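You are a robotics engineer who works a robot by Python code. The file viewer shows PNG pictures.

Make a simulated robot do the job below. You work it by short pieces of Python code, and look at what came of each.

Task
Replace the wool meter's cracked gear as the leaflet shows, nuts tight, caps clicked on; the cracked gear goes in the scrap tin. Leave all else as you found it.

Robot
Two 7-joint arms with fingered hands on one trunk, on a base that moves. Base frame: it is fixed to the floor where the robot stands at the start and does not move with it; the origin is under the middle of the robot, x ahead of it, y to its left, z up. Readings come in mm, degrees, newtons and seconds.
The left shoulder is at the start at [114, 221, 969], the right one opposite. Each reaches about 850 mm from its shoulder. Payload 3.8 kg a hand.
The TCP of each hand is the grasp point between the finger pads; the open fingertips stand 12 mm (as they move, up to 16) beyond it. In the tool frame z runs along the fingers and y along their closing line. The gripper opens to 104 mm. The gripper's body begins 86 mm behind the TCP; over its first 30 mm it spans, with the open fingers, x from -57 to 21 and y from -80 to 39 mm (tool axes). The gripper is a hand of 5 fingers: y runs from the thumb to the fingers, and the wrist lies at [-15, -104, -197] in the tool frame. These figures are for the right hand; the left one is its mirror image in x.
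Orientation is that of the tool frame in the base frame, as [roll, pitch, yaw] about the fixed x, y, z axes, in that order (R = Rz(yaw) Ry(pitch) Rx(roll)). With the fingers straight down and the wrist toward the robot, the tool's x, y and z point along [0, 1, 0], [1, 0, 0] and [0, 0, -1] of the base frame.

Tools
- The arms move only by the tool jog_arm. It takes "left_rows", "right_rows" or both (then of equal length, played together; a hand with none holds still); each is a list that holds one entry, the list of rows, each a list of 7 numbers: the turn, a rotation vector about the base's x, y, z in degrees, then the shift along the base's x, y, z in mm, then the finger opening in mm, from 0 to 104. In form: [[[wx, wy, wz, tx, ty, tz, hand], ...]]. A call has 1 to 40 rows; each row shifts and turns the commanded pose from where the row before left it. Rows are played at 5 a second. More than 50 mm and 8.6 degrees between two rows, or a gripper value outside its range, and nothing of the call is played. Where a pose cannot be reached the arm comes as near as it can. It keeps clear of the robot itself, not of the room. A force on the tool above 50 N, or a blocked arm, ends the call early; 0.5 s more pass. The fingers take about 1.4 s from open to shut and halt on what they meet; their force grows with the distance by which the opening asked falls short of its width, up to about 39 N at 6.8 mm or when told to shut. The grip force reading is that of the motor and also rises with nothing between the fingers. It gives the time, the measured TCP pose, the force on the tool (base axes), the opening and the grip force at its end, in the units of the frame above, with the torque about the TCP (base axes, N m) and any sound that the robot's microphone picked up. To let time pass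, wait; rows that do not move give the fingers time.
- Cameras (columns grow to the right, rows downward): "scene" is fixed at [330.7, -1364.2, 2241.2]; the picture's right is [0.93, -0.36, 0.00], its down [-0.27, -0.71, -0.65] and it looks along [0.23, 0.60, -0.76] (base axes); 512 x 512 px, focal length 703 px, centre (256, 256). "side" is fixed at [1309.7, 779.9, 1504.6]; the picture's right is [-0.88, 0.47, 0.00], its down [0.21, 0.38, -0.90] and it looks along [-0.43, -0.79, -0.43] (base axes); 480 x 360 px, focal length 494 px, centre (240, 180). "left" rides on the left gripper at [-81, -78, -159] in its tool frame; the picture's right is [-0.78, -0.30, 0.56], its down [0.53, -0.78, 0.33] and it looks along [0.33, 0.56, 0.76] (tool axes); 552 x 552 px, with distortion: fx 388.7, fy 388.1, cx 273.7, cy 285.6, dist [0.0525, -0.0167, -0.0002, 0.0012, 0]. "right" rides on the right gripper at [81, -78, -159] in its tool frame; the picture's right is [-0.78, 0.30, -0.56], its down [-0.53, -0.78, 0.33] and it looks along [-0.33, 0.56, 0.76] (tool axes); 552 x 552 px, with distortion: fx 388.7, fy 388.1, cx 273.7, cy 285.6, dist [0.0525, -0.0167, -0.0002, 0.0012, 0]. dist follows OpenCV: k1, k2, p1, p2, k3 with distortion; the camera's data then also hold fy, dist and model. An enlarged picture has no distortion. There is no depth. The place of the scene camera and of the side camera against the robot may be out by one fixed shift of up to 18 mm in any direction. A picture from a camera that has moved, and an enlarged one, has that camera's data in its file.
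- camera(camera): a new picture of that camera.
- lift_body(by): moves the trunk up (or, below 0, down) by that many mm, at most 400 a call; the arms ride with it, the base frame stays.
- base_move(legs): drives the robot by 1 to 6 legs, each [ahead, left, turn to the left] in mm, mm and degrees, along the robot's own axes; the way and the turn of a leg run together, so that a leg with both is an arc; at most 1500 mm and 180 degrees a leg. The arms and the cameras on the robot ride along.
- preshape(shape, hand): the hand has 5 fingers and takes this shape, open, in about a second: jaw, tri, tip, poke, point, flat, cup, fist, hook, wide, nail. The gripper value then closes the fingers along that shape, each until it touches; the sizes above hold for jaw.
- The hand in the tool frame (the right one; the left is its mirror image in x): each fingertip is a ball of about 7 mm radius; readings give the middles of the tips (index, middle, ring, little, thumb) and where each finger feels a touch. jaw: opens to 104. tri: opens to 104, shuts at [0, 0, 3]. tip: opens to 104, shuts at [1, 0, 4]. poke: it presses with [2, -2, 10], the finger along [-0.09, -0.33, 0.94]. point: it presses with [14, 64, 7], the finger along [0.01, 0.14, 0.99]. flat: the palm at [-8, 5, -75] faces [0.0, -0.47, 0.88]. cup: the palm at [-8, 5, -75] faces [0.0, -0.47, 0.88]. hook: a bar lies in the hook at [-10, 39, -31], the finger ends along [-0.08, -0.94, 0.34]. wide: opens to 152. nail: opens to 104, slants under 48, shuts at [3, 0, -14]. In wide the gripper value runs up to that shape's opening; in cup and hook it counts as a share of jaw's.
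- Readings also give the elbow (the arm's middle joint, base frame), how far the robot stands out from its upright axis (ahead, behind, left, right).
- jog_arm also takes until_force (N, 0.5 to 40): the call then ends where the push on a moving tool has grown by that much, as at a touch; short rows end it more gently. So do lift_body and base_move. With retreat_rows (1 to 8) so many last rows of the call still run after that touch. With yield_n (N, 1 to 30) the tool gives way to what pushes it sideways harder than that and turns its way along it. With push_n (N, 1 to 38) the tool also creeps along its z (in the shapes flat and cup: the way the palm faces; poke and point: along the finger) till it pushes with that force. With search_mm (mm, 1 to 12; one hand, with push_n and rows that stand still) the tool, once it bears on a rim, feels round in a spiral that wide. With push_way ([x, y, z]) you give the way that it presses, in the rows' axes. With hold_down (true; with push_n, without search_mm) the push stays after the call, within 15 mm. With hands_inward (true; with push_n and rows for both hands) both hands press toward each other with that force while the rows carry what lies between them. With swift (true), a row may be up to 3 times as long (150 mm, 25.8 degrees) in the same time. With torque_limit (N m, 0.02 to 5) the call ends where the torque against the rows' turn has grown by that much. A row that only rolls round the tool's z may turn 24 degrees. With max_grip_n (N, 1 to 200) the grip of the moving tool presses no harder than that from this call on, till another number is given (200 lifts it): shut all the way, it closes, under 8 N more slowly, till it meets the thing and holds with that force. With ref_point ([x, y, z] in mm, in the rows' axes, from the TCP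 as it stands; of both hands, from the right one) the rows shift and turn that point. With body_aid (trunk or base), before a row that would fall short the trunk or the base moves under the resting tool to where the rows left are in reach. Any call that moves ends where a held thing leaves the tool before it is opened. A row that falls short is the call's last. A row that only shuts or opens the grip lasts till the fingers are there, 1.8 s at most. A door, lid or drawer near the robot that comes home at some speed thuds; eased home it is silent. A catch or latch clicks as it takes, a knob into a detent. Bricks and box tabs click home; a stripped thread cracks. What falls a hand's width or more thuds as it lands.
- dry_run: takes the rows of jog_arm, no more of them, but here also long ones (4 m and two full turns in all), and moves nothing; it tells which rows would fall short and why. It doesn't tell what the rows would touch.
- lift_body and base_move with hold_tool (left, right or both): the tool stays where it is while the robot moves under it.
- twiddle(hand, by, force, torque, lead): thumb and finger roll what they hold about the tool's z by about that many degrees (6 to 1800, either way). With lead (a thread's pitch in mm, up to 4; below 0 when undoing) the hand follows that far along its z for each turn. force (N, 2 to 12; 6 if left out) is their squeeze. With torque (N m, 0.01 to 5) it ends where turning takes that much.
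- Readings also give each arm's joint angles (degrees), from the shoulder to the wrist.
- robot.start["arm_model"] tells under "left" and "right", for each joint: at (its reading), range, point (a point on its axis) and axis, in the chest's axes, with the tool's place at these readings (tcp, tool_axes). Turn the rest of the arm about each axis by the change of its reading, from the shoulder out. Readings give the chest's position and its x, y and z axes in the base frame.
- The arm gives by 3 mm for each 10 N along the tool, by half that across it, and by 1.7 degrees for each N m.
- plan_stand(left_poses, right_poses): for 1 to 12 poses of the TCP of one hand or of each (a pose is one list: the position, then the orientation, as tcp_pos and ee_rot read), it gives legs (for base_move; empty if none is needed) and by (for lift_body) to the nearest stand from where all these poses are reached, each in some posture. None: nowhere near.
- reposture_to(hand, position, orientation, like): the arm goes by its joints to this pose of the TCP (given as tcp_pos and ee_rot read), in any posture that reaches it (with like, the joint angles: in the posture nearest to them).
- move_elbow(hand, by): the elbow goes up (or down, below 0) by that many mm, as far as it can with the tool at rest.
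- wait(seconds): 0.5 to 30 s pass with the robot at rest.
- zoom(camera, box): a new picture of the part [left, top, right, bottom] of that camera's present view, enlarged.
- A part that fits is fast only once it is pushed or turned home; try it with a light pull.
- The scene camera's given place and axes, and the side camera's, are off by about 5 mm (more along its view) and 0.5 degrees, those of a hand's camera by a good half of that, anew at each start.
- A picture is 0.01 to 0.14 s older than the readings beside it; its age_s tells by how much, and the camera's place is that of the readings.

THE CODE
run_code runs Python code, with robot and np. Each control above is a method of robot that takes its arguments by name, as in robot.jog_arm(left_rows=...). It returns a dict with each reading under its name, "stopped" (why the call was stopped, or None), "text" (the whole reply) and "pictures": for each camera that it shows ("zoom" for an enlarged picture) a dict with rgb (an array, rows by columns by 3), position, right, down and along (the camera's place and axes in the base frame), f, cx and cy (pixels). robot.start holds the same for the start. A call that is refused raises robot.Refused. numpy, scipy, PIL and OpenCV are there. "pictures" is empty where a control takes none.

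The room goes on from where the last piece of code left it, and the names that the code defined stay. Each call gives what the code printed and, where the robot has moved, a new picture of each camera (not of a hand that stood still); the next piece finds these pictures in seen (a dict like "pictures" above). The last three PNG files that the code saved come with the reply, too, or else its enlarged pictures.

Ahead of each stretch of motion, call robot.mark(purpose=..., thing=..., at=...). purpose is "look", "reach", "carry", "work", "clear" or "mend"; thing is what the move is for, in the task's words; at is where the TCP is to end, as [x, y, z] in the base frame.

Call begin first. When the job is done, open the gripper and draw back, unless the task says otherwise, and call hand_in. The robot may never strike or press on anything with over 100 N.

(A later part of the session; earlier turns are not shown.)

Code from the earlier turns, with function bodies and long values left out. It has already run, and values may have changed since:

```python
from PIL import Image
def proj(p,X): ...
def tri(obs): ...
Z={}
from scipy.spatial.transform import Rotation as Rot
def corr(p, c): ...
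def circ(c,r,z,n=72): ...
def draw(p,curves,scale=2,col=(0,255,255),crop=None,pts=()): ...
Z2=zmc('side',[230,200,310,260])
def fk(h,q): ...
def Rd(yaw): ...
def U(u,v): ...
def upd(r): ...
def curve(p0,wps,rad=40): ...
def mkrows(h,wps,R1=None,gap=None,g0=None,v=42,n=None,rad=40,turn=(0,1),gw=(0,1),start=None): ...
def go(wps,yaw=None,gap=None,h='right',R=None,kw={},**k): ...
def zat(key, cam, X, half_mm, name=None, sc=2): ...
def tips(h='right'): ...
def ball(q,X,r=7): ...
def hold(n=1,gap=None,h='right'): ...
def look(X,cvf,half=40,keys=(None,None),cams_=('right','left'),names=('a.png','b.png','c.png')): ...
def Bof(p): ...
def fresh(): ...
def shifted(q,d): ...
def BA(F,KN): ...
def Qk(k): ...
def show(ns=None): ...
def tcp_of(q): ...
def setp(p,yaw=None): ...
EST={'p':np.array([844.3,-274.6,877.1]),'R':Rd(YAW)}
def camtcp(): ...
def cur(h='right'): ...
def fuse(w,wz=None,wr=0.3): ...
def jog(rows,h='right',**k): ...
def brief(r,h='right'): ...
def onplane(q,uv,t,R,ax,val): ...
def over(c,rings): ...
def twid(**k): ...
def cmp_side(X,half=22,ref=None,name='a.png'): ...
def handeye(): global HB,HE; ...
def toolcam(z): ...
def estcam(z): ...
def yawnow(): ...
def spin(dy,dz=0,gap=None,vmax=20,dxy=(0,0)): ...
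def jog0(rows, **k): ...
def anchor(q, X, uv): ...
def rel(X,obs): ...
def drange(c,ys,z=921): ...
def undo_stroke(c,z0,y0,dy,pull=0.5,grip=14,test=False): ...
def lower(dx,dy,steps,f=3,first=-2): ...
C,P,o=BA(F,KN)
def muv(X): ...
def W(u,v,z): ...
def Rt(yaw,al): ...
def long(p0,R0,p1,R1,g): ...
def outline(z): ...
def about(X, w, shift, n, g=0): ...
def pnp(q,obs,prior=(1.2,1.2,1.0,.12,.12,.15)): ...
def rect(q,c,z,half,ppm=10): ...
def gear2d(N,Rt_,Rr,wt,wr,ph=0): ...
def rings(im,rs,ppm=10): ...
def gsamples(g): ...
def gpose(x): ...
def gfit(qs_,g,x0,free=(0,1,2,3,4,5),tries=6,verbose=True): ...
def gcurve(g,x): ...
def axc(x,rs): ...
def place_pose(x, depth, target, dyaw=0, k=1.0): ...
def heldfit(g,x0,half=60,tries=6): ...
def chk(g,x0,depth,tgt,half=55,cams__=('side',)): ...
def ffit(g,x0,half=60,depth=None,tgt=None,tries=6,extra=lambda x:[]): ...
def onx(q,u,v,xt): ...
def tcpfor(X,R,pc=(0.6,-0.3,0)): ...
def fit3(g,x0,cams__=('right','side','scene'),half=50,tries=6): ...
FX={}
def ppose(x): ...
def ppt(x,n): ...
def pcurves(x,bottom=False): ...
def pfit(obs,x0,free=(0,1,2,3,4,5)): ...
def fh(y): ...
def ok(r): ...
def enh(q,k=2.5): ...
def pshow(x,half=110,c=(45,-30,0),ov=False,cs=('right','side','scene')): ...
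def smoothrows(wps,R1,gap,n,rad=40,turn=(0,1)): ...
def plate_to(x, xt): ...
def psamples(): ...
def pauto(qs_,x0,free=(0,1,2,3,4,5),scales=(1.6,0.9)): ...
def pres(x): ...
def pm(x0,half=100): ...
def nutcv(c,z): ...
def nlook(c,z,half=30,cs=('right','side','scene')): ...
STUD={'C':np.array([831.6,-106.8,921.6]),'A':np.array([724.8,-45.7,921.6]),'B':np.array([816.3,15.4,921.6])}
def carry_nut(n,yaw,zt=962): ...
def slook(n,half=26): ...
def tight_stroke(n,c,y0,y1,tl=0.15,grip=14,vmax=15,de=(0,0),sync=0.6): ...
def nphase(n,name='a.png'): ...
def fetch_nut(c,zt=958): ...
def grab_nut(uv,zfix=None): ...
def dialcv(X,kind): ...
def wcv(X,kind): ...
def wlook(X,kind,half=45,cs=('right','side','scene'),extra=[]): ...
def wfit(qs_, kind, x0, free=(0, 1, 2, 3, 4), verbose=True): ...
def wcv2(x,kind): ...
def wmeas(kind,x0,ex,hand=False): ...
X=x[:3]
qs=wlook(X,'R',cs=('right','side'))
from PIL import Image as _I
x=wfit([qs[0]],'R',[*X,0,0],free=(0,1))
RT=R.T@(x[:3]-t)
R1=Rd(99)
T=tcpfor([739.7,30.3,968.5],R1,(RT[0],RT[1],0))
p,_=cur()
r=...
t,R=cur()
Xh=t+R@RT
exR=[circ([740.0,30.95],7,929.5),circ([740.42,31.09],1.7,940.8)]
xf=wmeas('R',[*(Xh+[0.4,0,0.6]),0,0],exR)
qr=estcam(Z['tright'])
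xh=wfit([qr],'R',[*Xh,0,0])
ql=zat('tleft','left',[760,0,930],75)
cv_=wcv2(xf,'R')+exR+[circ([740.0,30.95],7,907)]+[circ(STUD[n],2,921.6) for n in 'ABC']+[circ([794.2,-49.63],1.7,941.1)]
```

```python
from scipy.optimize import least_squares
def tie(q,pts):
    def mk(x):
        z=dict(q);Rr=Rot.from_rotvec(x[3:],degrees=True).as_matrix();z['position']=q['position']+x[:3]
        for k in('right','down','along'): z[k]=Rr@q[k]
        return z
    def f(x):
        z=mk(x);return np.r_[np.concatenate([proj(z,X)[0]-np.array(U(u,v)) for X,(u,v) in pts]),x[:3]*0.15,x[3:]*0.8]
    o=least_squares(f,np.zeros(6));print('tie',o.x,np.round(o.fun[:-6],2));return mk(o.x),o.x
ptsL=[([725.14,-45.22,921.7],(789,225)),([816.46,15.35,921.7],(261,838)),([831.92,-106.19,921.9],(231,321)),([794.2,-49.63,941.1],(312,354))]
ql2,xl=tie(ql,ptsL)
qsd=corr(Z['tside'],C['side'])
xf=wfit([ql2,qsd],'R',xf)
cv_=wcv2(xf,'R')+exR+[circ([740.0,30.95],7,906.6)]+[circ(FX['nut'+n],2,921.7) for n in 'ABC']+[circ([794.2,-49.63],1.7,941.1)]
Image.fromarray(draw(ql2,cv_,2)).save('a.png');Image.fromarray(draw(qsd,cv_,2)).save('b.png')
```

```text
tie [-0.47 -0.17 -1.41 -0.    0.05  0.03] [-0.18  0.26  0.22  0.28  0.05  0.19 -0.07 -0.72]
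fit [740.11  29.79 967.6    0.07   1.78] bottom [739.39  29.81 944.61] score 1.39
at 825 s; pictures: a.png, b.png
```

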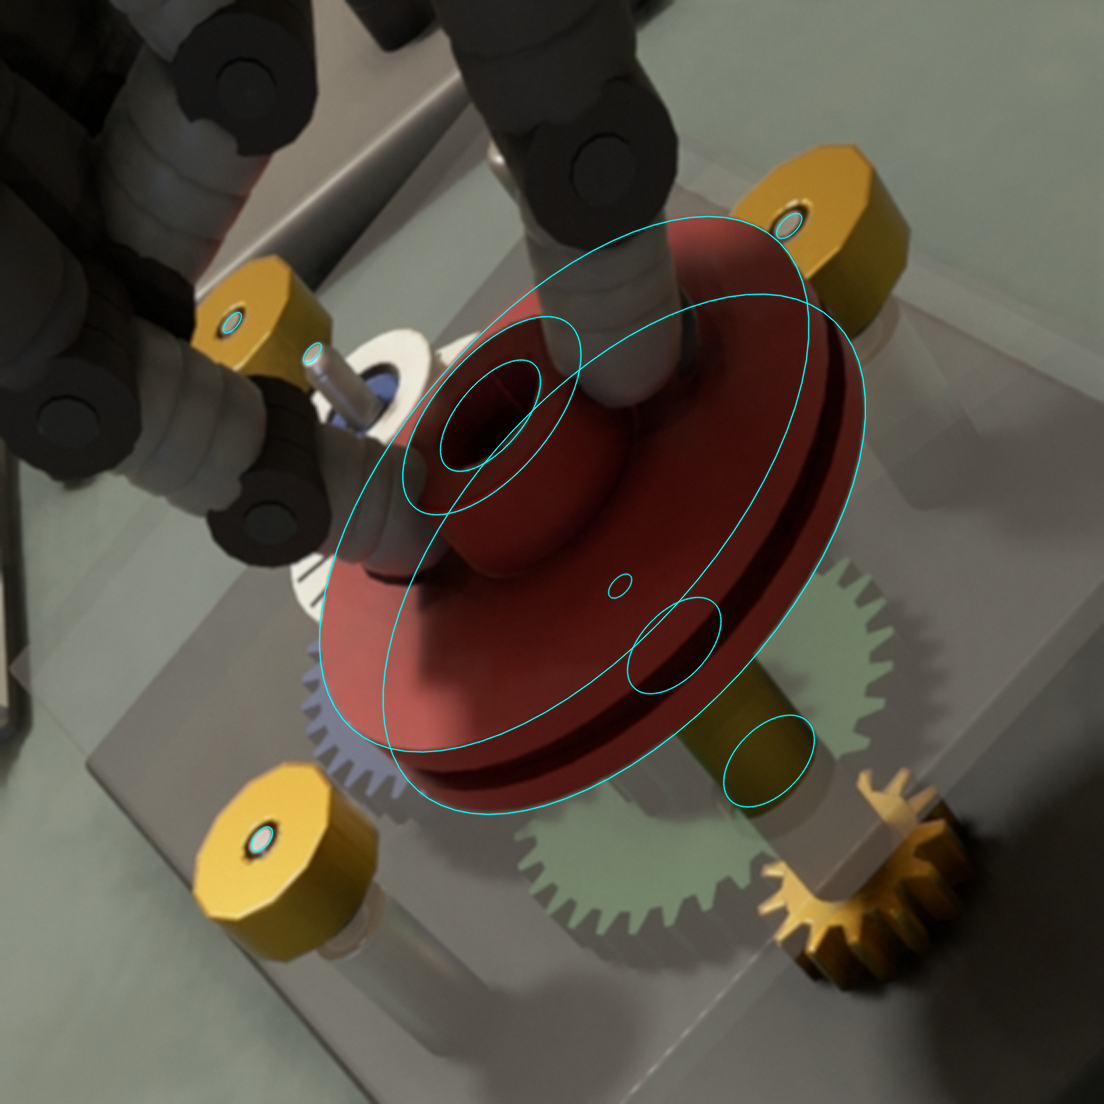

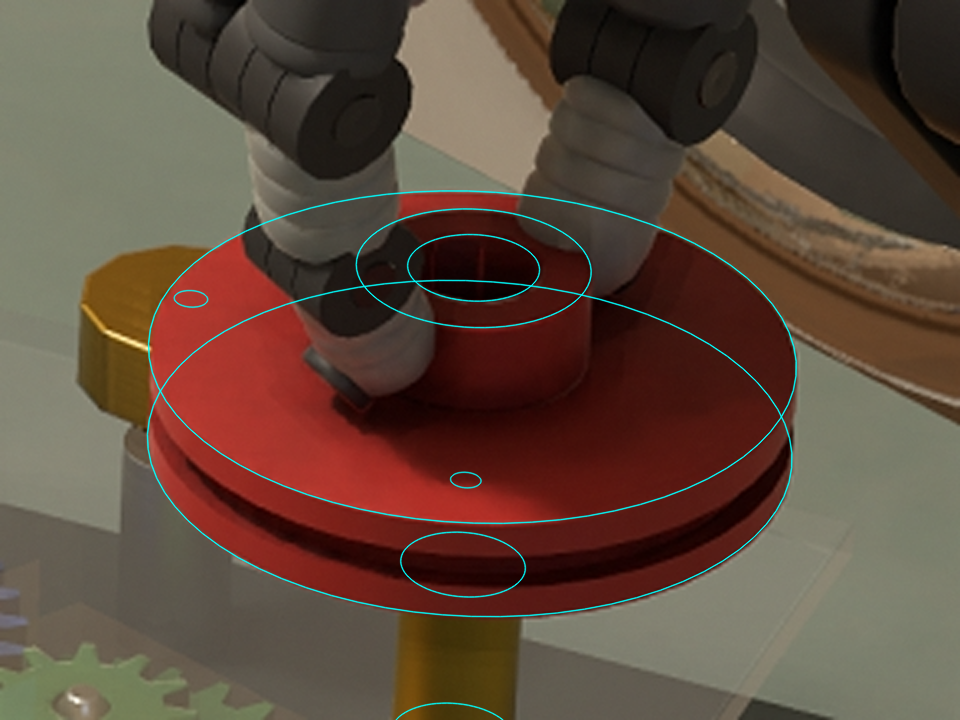

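```python
r=jog([[0,-0.6,0,0,0.5,-1.5,0],[0,-0.7,0,0,0.6,-3,0],[0,-0.45,0,0,0,-4,0],[0,0,0,0,0,-3,0],[0,0,0,0,0,-1.3,0]],until_force=3)
def lview(X,half=75):
    # left camera's picture with the pose that was tied to the studs (that hand rests)
    q=zat('tleft','left',X,half);z=dict(q)
    M=np.c_[ql2['right'],ql2['down'],ql2['along']]@np.c_[ql['right'],ql['down'],ql['along']].T
    z['position']=q['position']+xl[:3]
    for k in('right','down','along'): z[k]=M@q[k]
    return z
ql=zat('tleft','left',[760,0,930],75)
xg=xf+[0,1.1,-12.8,0,-1.75]
cv_=wcv2(xg,'R')+[circ(FX['nut'+n],2,921.7) for n in 'ABC']+[circ([794.2,-49.63],1.7,941.1)]
Image.fromarray(draw(ql,cv_,2)).save('a.png')
qsd=zat('tside','side',xg[:3]-[0,0,12],54);Image.fromarray(draw(qsd,cv_,2)).save('b.png')
```

```text
t 826.4 | pos [741.9, 29.8, 954.9] rot [178.5, 0.5, 98.9] F [0.3, -1.4, -1.2] T [-0.01, 0.04, 0.0] gap 16.7 grip 14.3 tips [[0.6, 15.3, 4.2], [1.3, -17.3, 2.8]]
    right_touch: [[1.1, 11.2, 3.4], -, -, -, [1.0, -14.0, 2.3]]
   est [742.03  30.56 955.51] meas [741.46  30.2  955.07] rot [178.34   0.32  98.95]
at 826 s; pictures: scene, right, side, a.png, b.png
```

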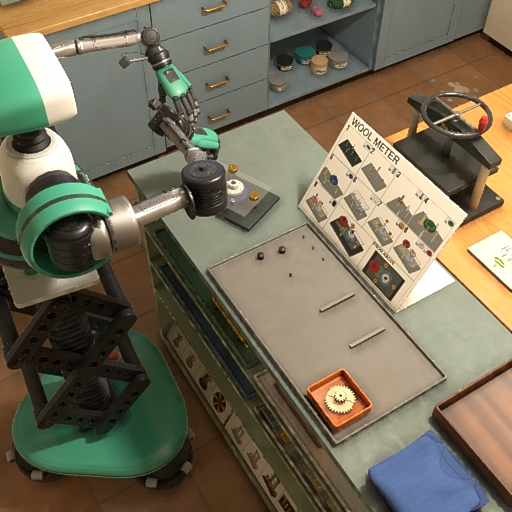

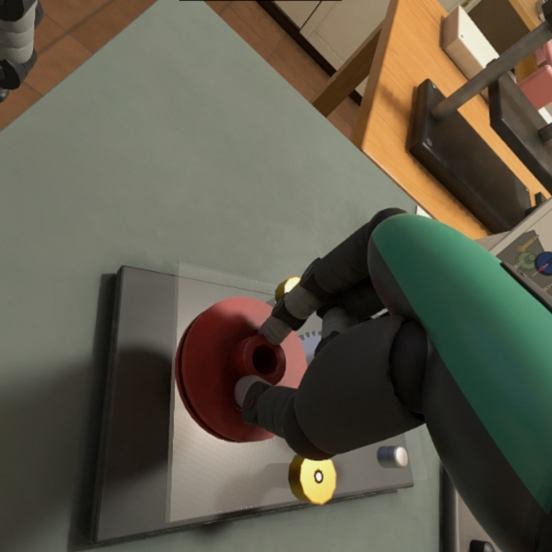

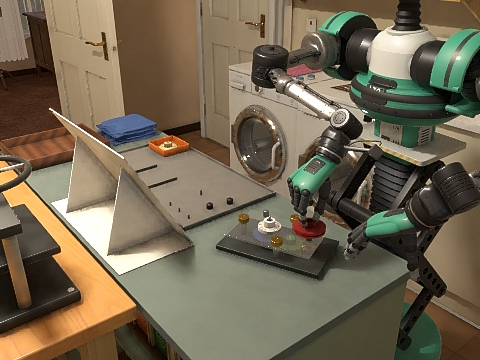

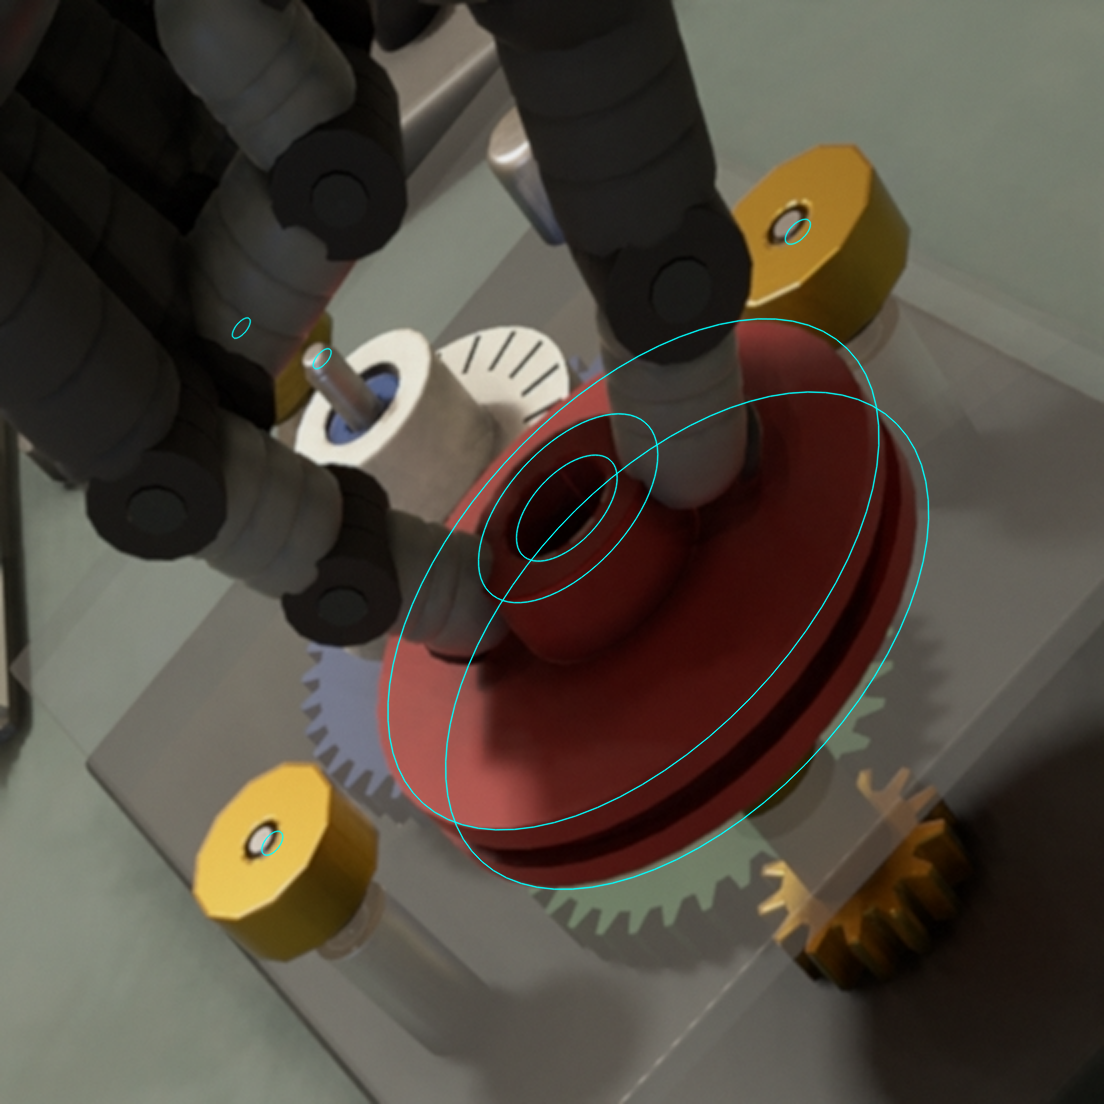

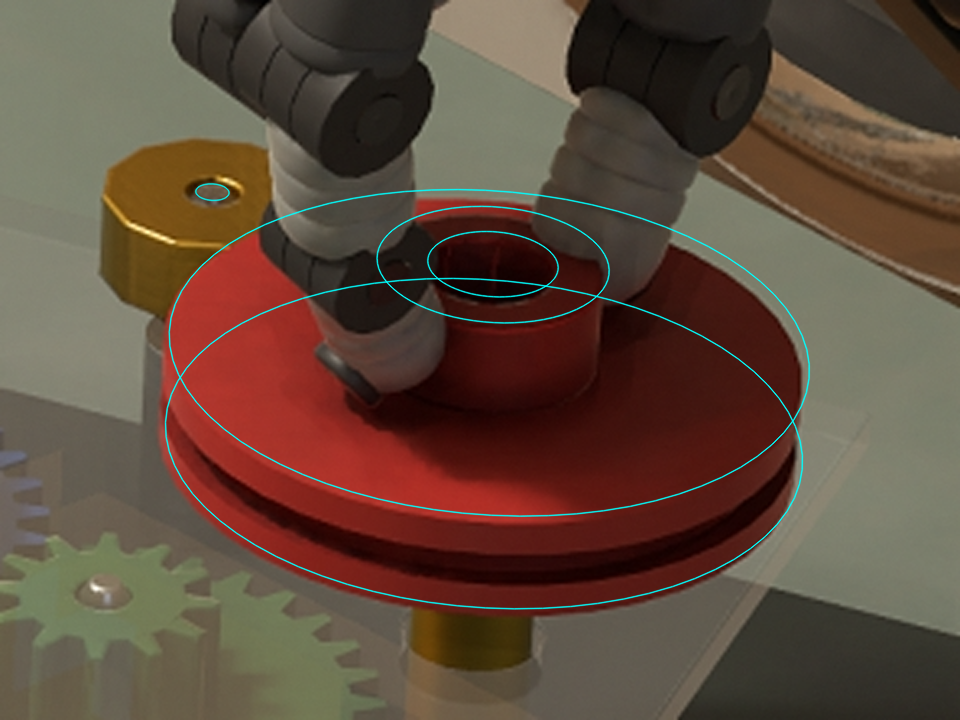

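```python
ql2,xl=tie(ql,ptsL)
xf=wfit([ql2,qsd],'R',xg+[0.8,0.5,-0.5,0,0])
cv_=wcv2(xf,'R')+exR+[circ([740.0,30.95],7,906.6)]
Image.fromarray(draw(ql2,cv_,2)).save('a.png');Image.fromarray(draw(qsd,cv_,2)).save('b.png')
# the bare sleeve, as seen before by the left and the scene camera
q3=corr(Z['t3'],C['left'])
q3t,_=tie(q3,[([725.14,-45.22,921.7],(832,133)),([816.46,15.35,921.7],(198,876)),([831.92,-106.19,921.9],(161,252)),([794.2,-49.63,941.1],(260,292)),([740.42,31.09,940.8],(632,567))])
Image.fromarray(draw(q3t,exR+[circ([740.0,30.95],7,906.6)],2)).save('c.png')
```

```text
tie [-0.37 -0.36 -1.41  0.    0.07  0.02] [-0.18  0.26  0.22  0.27  0.05  0.19 -0.07 -0.72]
fit [740.64  30.55 953.84   0.13  -0.49] bottom [740.83  30.6  930.84] score 1.44
tie [ 0.36 -0.01 -1.87  0.01 -0.09 -0.17] [ 0.49  0.33  0.88 -0.22 -0.14  0.69 -0.76 -1.17 -0.44  0.37]
at 826 s; pictures: a.png, b.png, c.png
```

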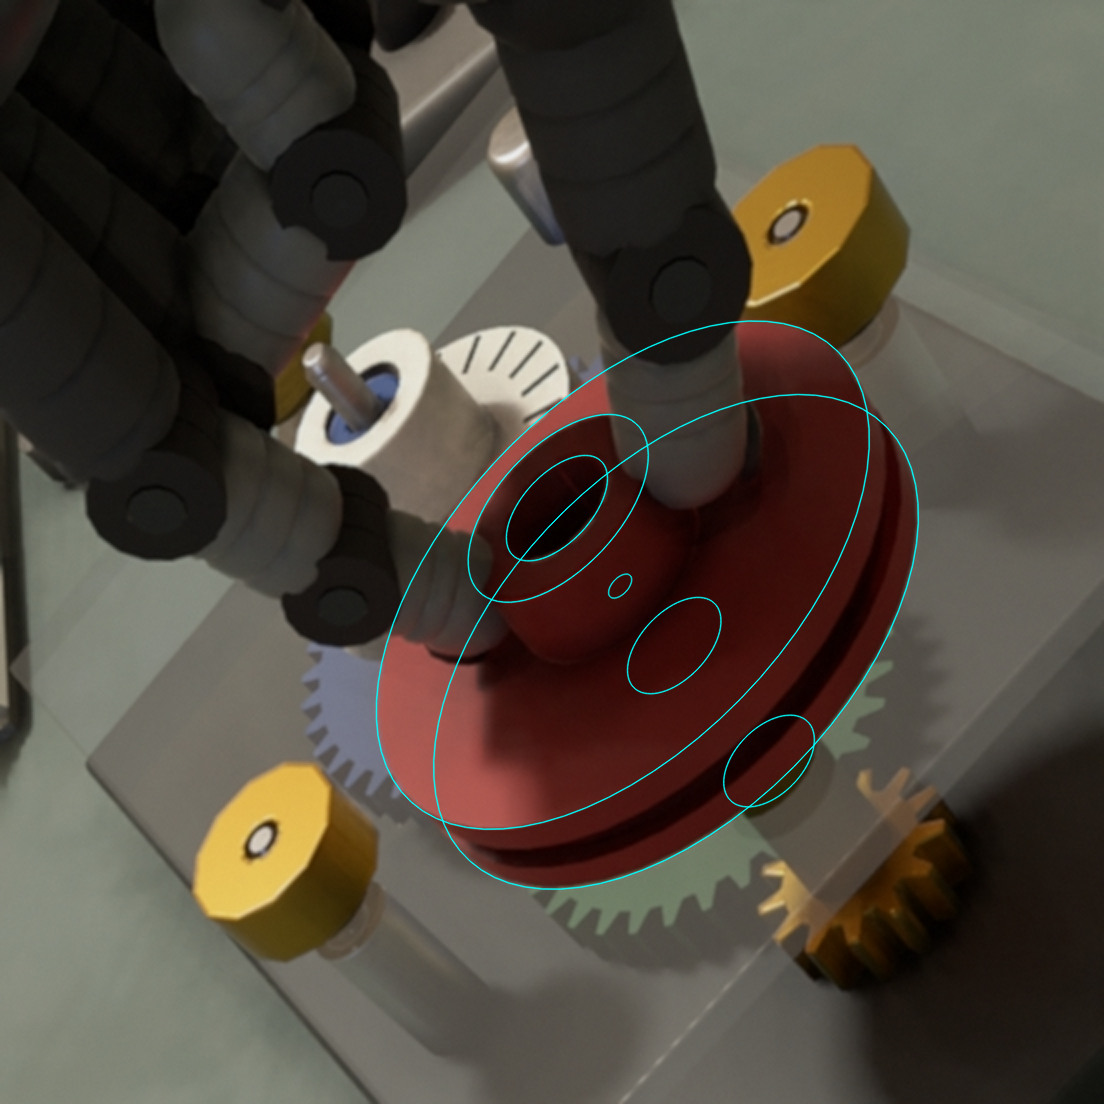

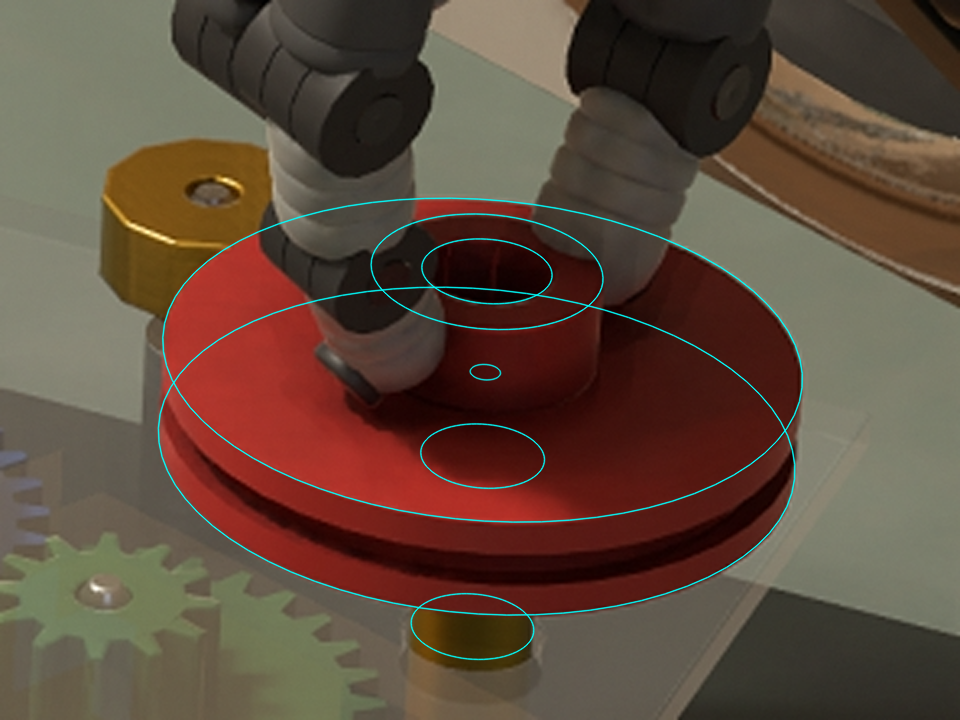

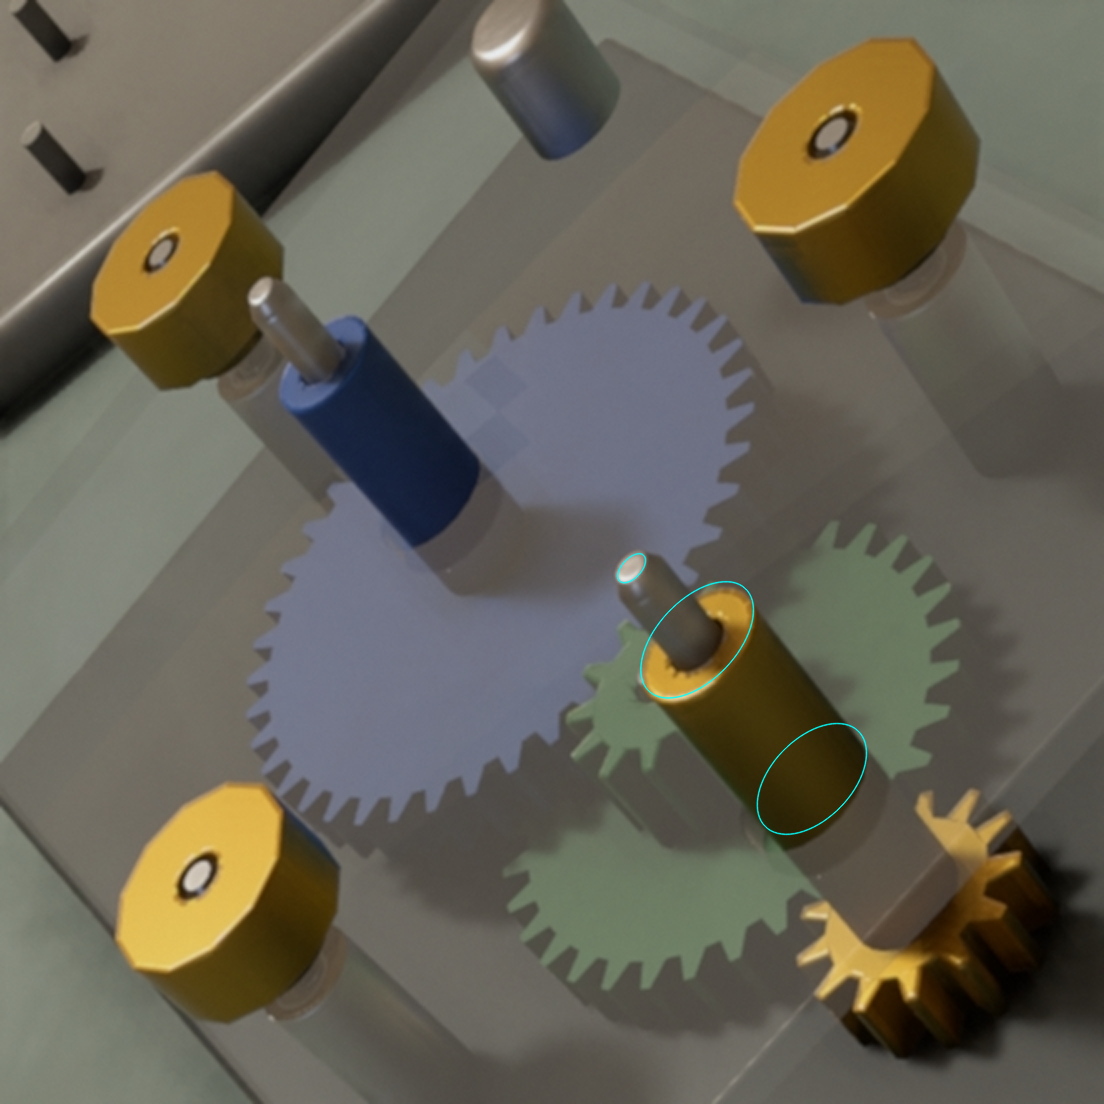

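```python
r=jog([[0,0,0,-0.6,0.4,0,0]]+[[0,0,0,0,0,-dz,0] for dz in(0.7,0.9,1,1.2,2,3,4,4,3,2,1.5,1,1,1)],until_force=3)
t,R=cur()
ql=zat('tleft','left',[760,0,930],75);ql2,xl=tie(ql,ptsL)
xg=np.array([740.2,31,t[2]-1.3,0,0]);qsd=zat('tside','side',xg[:3]-[0,0,12],54)
xf=wfit([ql2,qsd],'R',xg)
cv_=wcv2(xf,'R')
Image.fromarray(draw(ql2,cv_,2)).save('a.png');Image.fromarray(draw(qsd,cv_,2)).save('b.png')
cmp_side([740.2,31,918],half=42,name='c.png')
```

```text
t 828.1 | pos [740.6, 30.7, 953.6] rot [178.5, 0.5, 99.0] F [-0.8, 0.7, 1.0] T [-0.02, 0.0, 0.03] gap 16.7 grip 14.3 tips [[0.6, 15.3, 4.2], [1.9, -18.5, 3.0]]
    right_touch: [[0.6, 10.8, 4.8], -, -, -, [1.1, -12.5, 2.3]]
    stopped in row 6 (right hand): the force on the tool changed by as much as was asked; the commanded pose now lies on the row's line, as far along as the tool got
   est [740.29  31.81 952.88] meas [740.29  31.81 952.88] rot [178.39   0.37  98.96]
tie [-0.28 -0.17 -1.41  0.    0.07  0.03] [-0.18  0.26  0.22  0.28  0.05  0.19 -0.07 -0.72]
fit [740.63  32.01 951.78  -1.24  -0.15] bottom [740.69  31.51 928.78] score 1.46
at 828 s; pictures: scene, side, a.png, b.png
```

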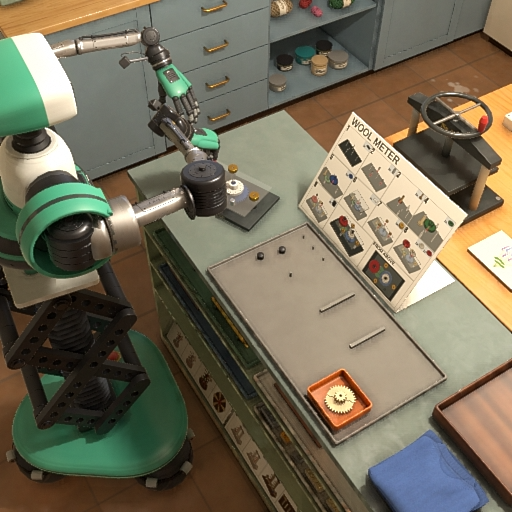

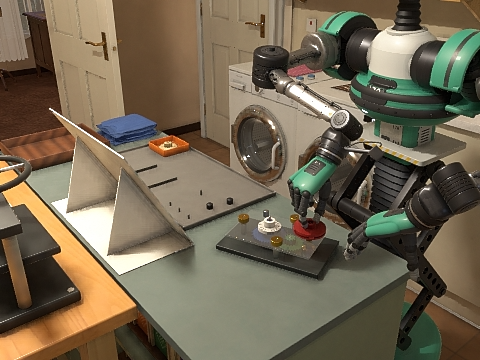

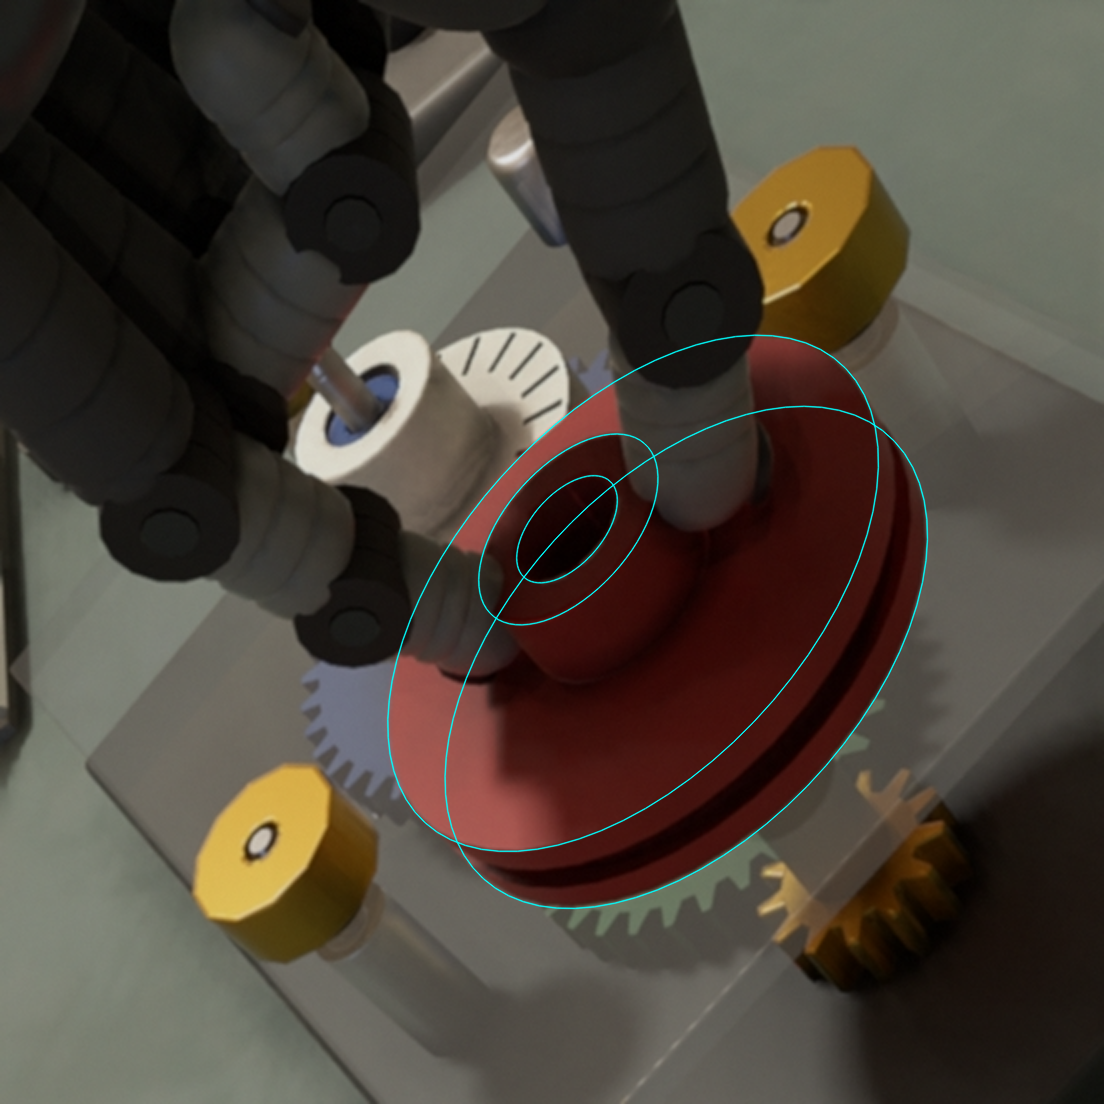

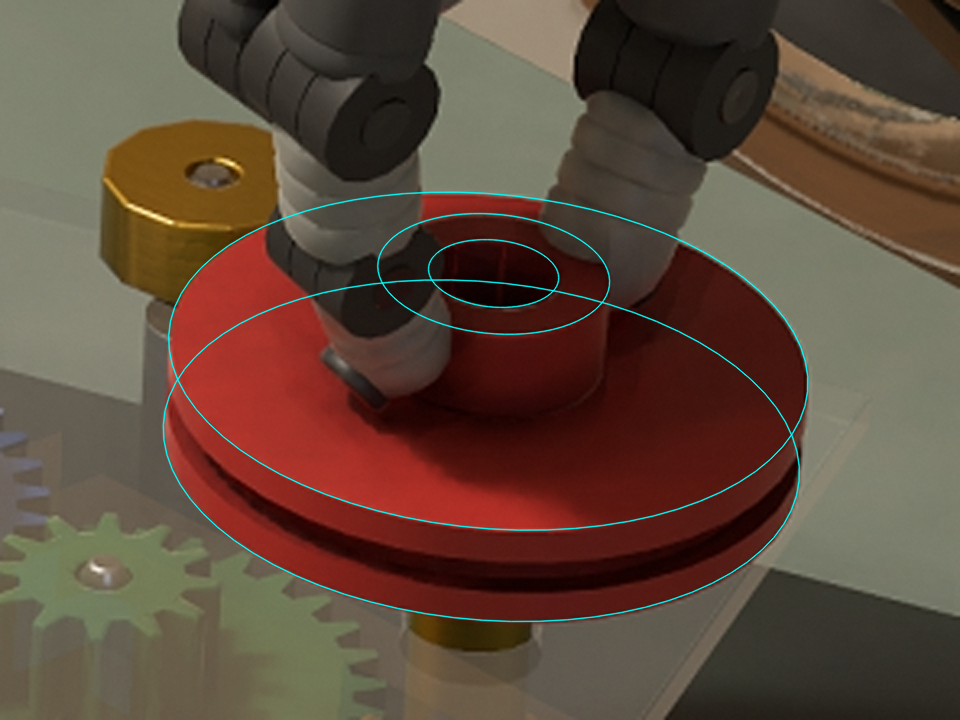

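```python
r=jog([[0,0,0,-0.25,-0.35,0.2,0],[0,0,0,-0.25,-0.35,0,0]]+[[0,0,0,0,0,-dz,0] for dz in(0.4,0.6,1,1.5,2.5,3.5,4,3.5,2.5,1.5,1,1,1)],until_force=3.5)
def rmeas():
    global ql,ql2,qsd,xf
    t,R=cur()
    ql=zat('tleft','left',[760,0,930],75);ql2,xl=tie(ql,ptsL)
    xg=np.array([740.2,31,t[2]-1.1,0,0]);qsd=zat('tside','side',xg[:3]-[0,0,12],54)
    xf=wfit([ql2,qsd],'R',xg)
    cv_=wcv2(xf,'R')
    Image.fromarray(draw(ql2,cv_,2)).save('a.png');Image.fromarray(draw(qsd,cv_,2)).save('b.png')
rmeas()
```

```text
t 831.4 | pos [740.8, 31.1, 931.7] rot [178.4, 0.5, 99.0] F [0.9, 2.3, 1.1] T [-0.01, 0.01, 0.01] gap 16.6 grip 13.4 tips [[-0.1, 15.2, 3.9], [-0.6, -18.0, 2.2]]
    right_touch: [[0.4, 10.2, 3.5], -, -, -, [0.1, -13.6, 3.4]]
   est [740.06  30.97 929.59] meas [740.85  30.54 931.11] rot [178.39   0.41  98.97]
tie [-0.27 -1.62 -2.3   0.04 -0.    0.07] [-0.16  0.27  0.24  0.2   0.03  0.19 -0.09 -0.66]
fit [739.39  30.52 929.33  -1.59  -1.33] bottom [739.92  29.88 906.35] score 0.95
at 831 s; pictures: scene, right, side, a.png, b.png
```

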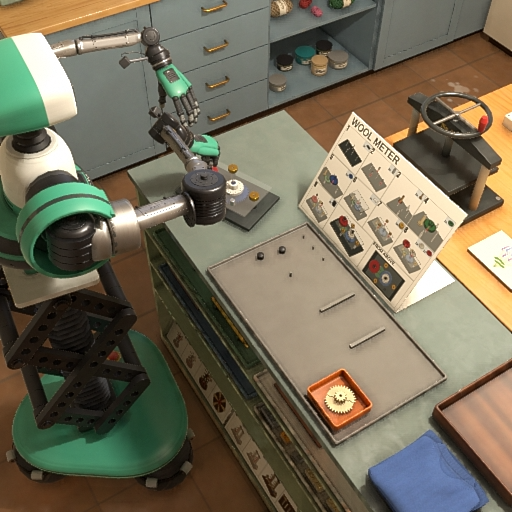

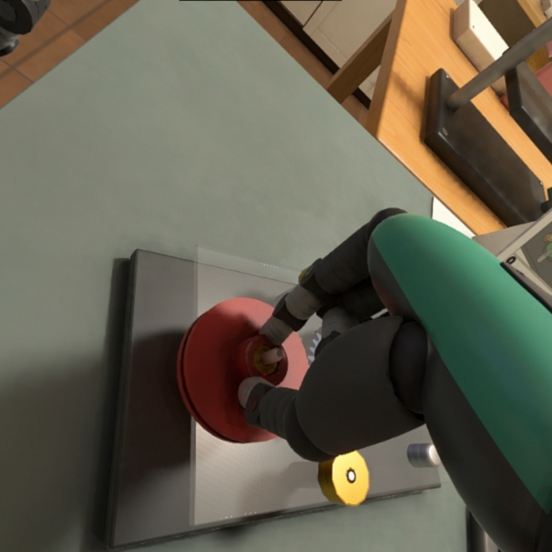

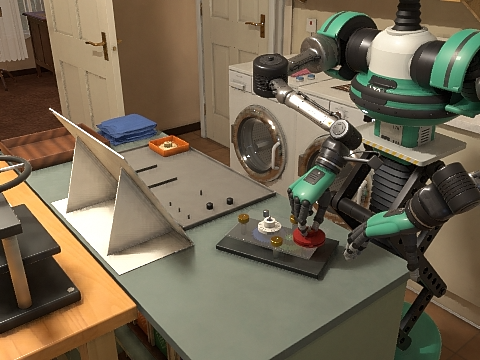

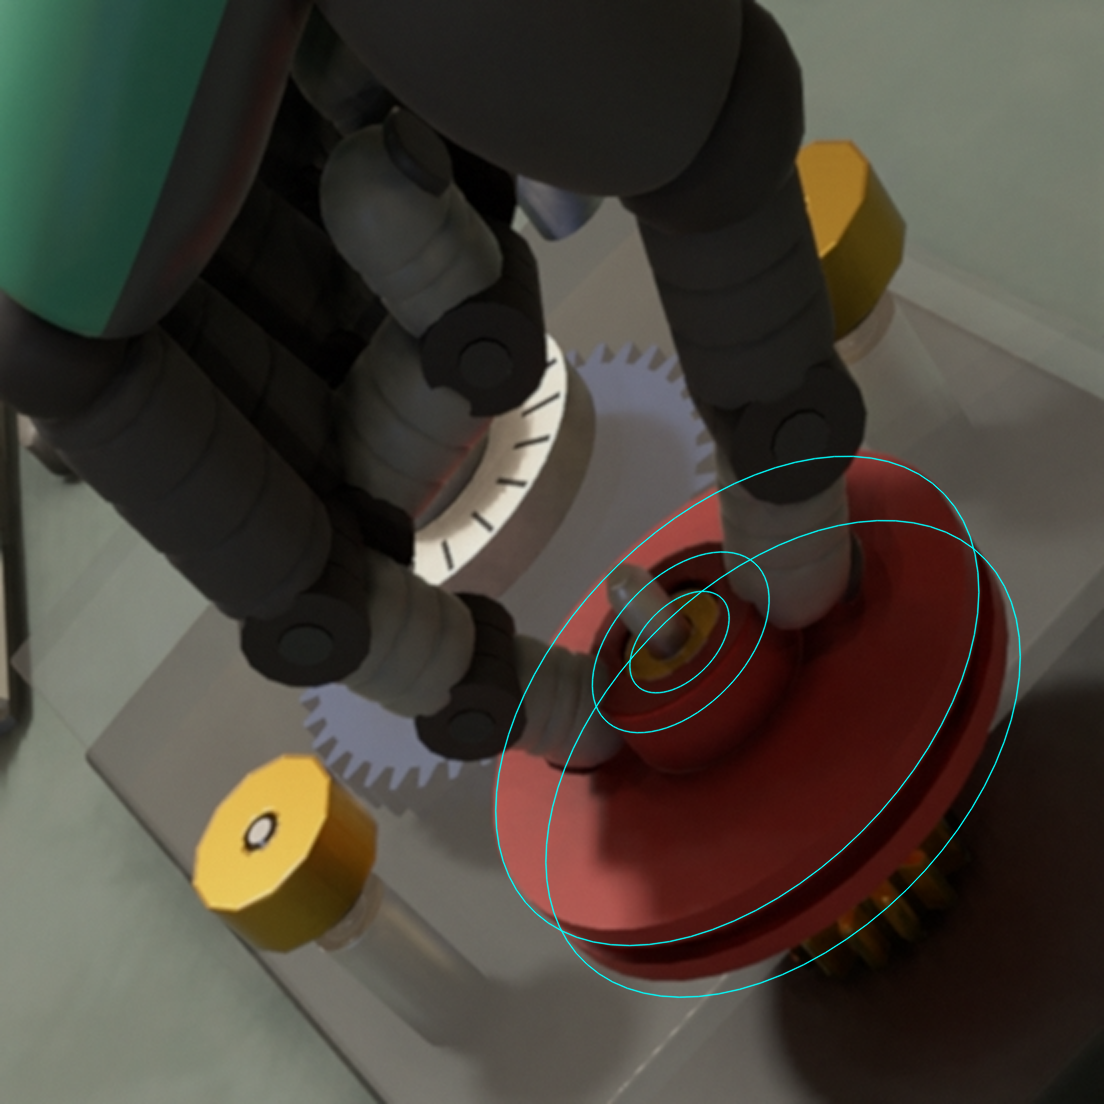

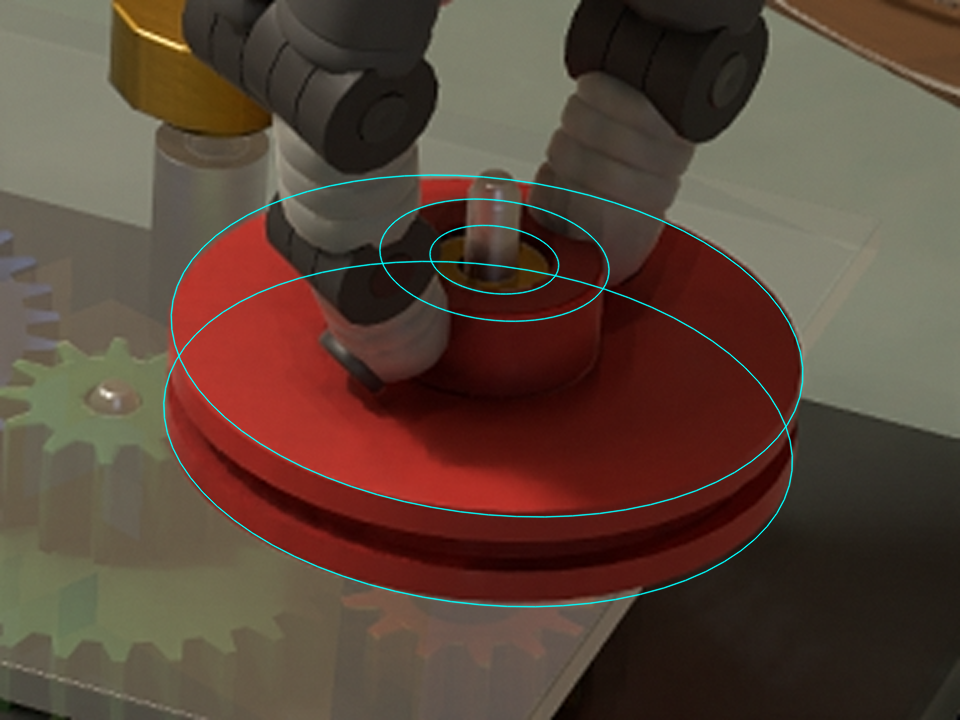

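```python
cmp_side([740.2,31,918],half=42,name='x.png')
im=Image.open('x.png');im=im.resize((im.width//2,im.height//2),Image.LANCZOS);im.save('a.png')
a=zat('c_sc','scene',[815,-274,872],55,'b.png');b=zat('c_si','side',[815,-274,872],55,'c.png')
```

```text
at 831 s; pictures: a.png, b.png, c.png
```

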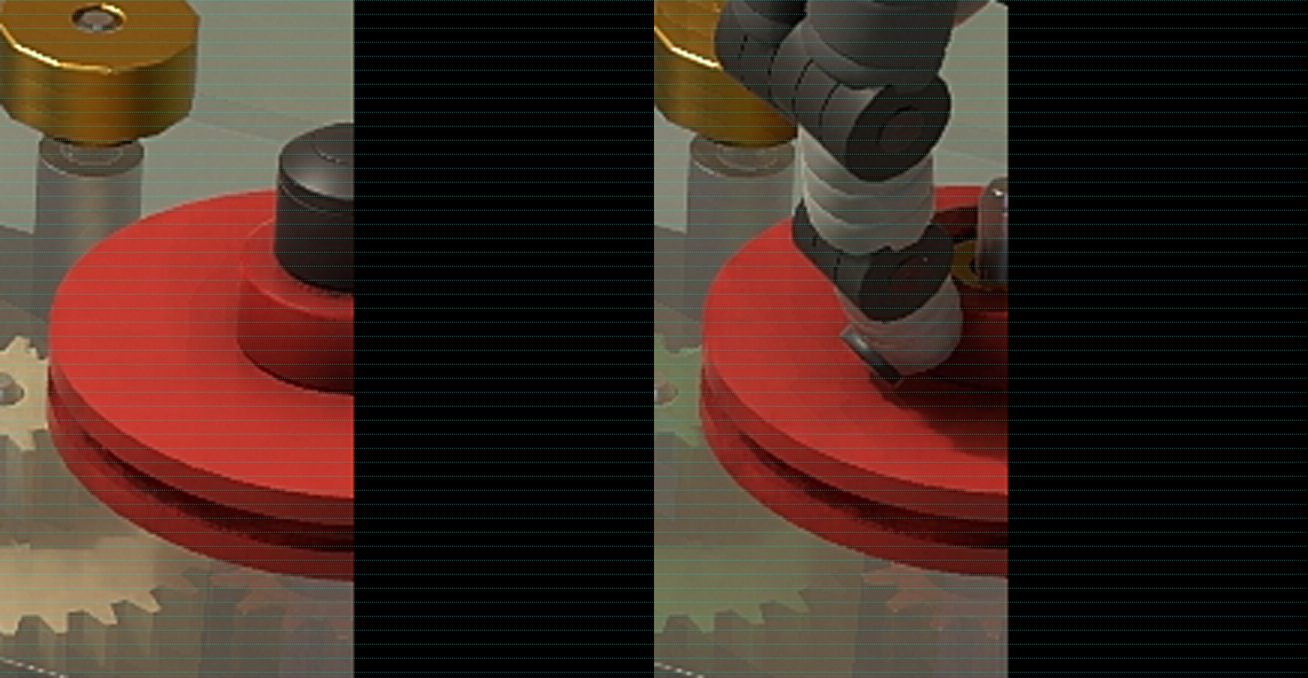

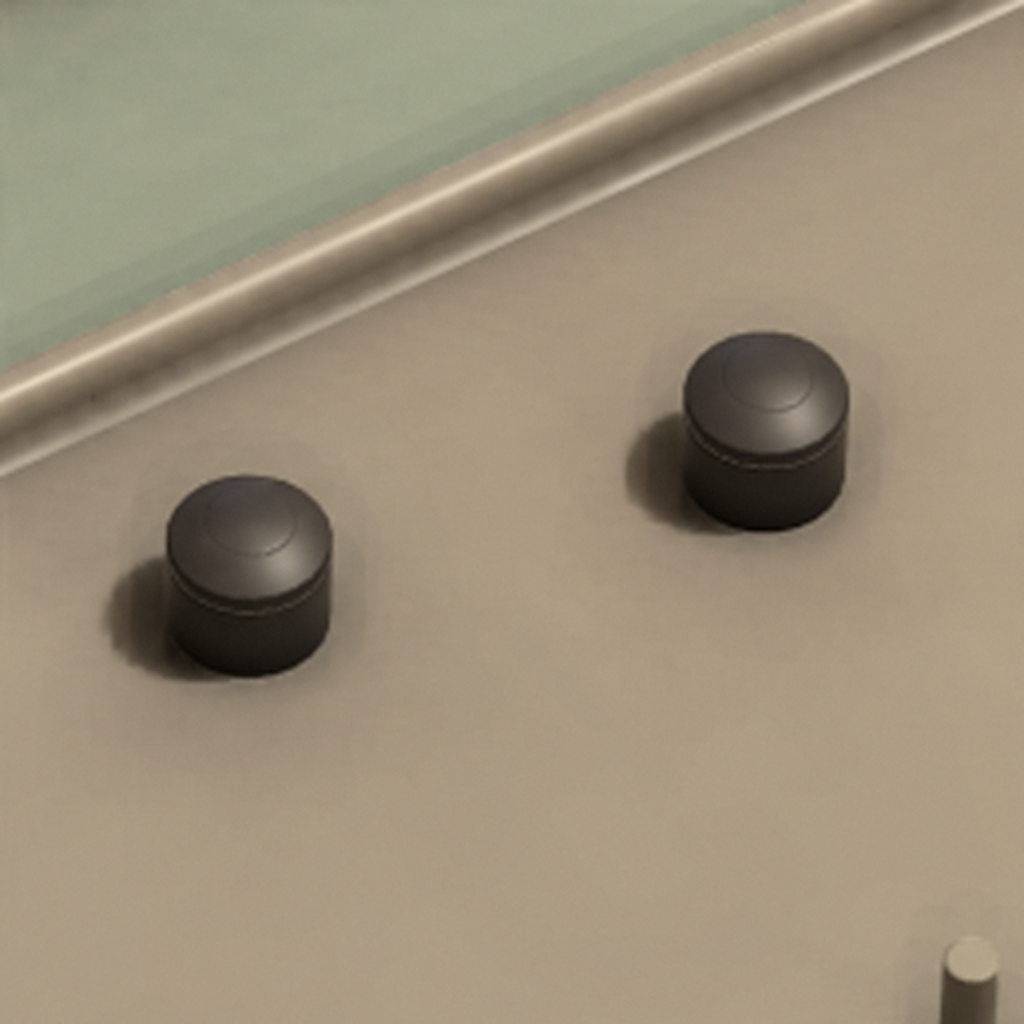

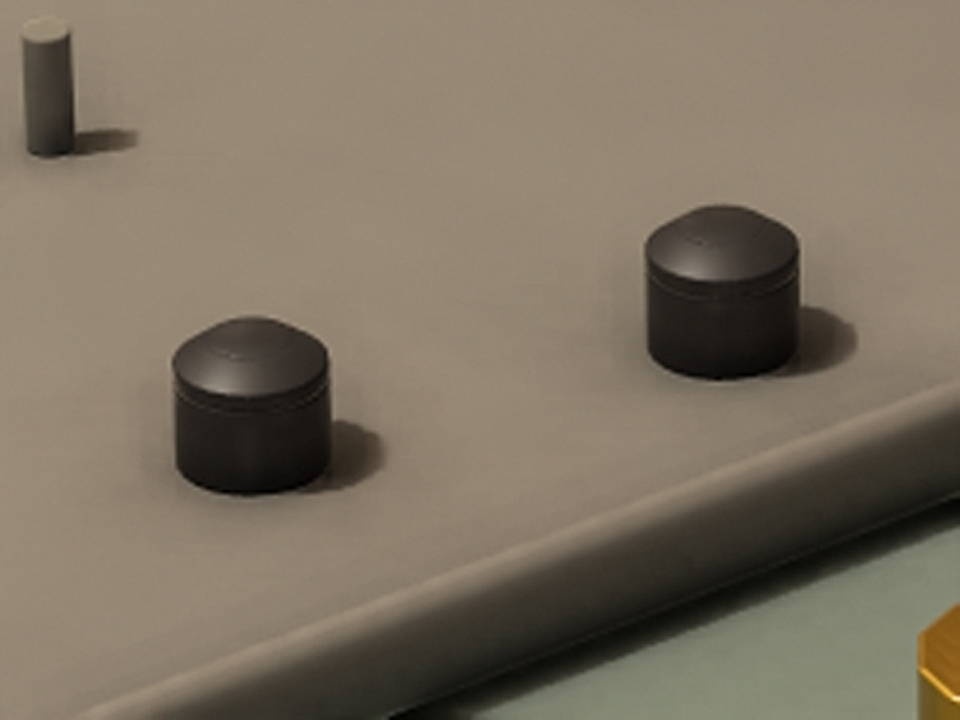

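```python
KR,res=tri([(a,*U(250,541)),(b,*U(722,248))]);print(KR,res)
KD,res=tri([(a,*U(767,396)),(b,*U(251,363))]);print(KD,res)
def capcv(X): return [circ(X,9,X[2]),circ(X,9,X[2]-12),circ(X,5,X[2]+2.4)]
Image.fromarray(draw(a,capcv(KR)+capcv(KD),2)).save('a.png');Image.fromarray(draw(b,capcv(KR)+capcv(KD),2)).save('b.png')
# the caps as they sat at the start
q0=corr(Z2,C['side']) if 'position' in Z2 else None
print(Z2['rgb'].shape)
Image.fromarray(draw(q0,capcv([794.2,-49.63,942.5])+capcv([740.42,31.09,942.5]),2)).save('c.png')
```

```text
[ 783.98 -273.28  878.8 ] [np.float64(0.14866284610413452), np.float64(0.14866284610423716)]
[ 843.68 -274.53  878.9 ] [np.float64(0.14545845479929245), np.float64(0.14545845479917746)]
(360, 480, 3)
at 831 s; pictures: a.png, b.png, c.png
```

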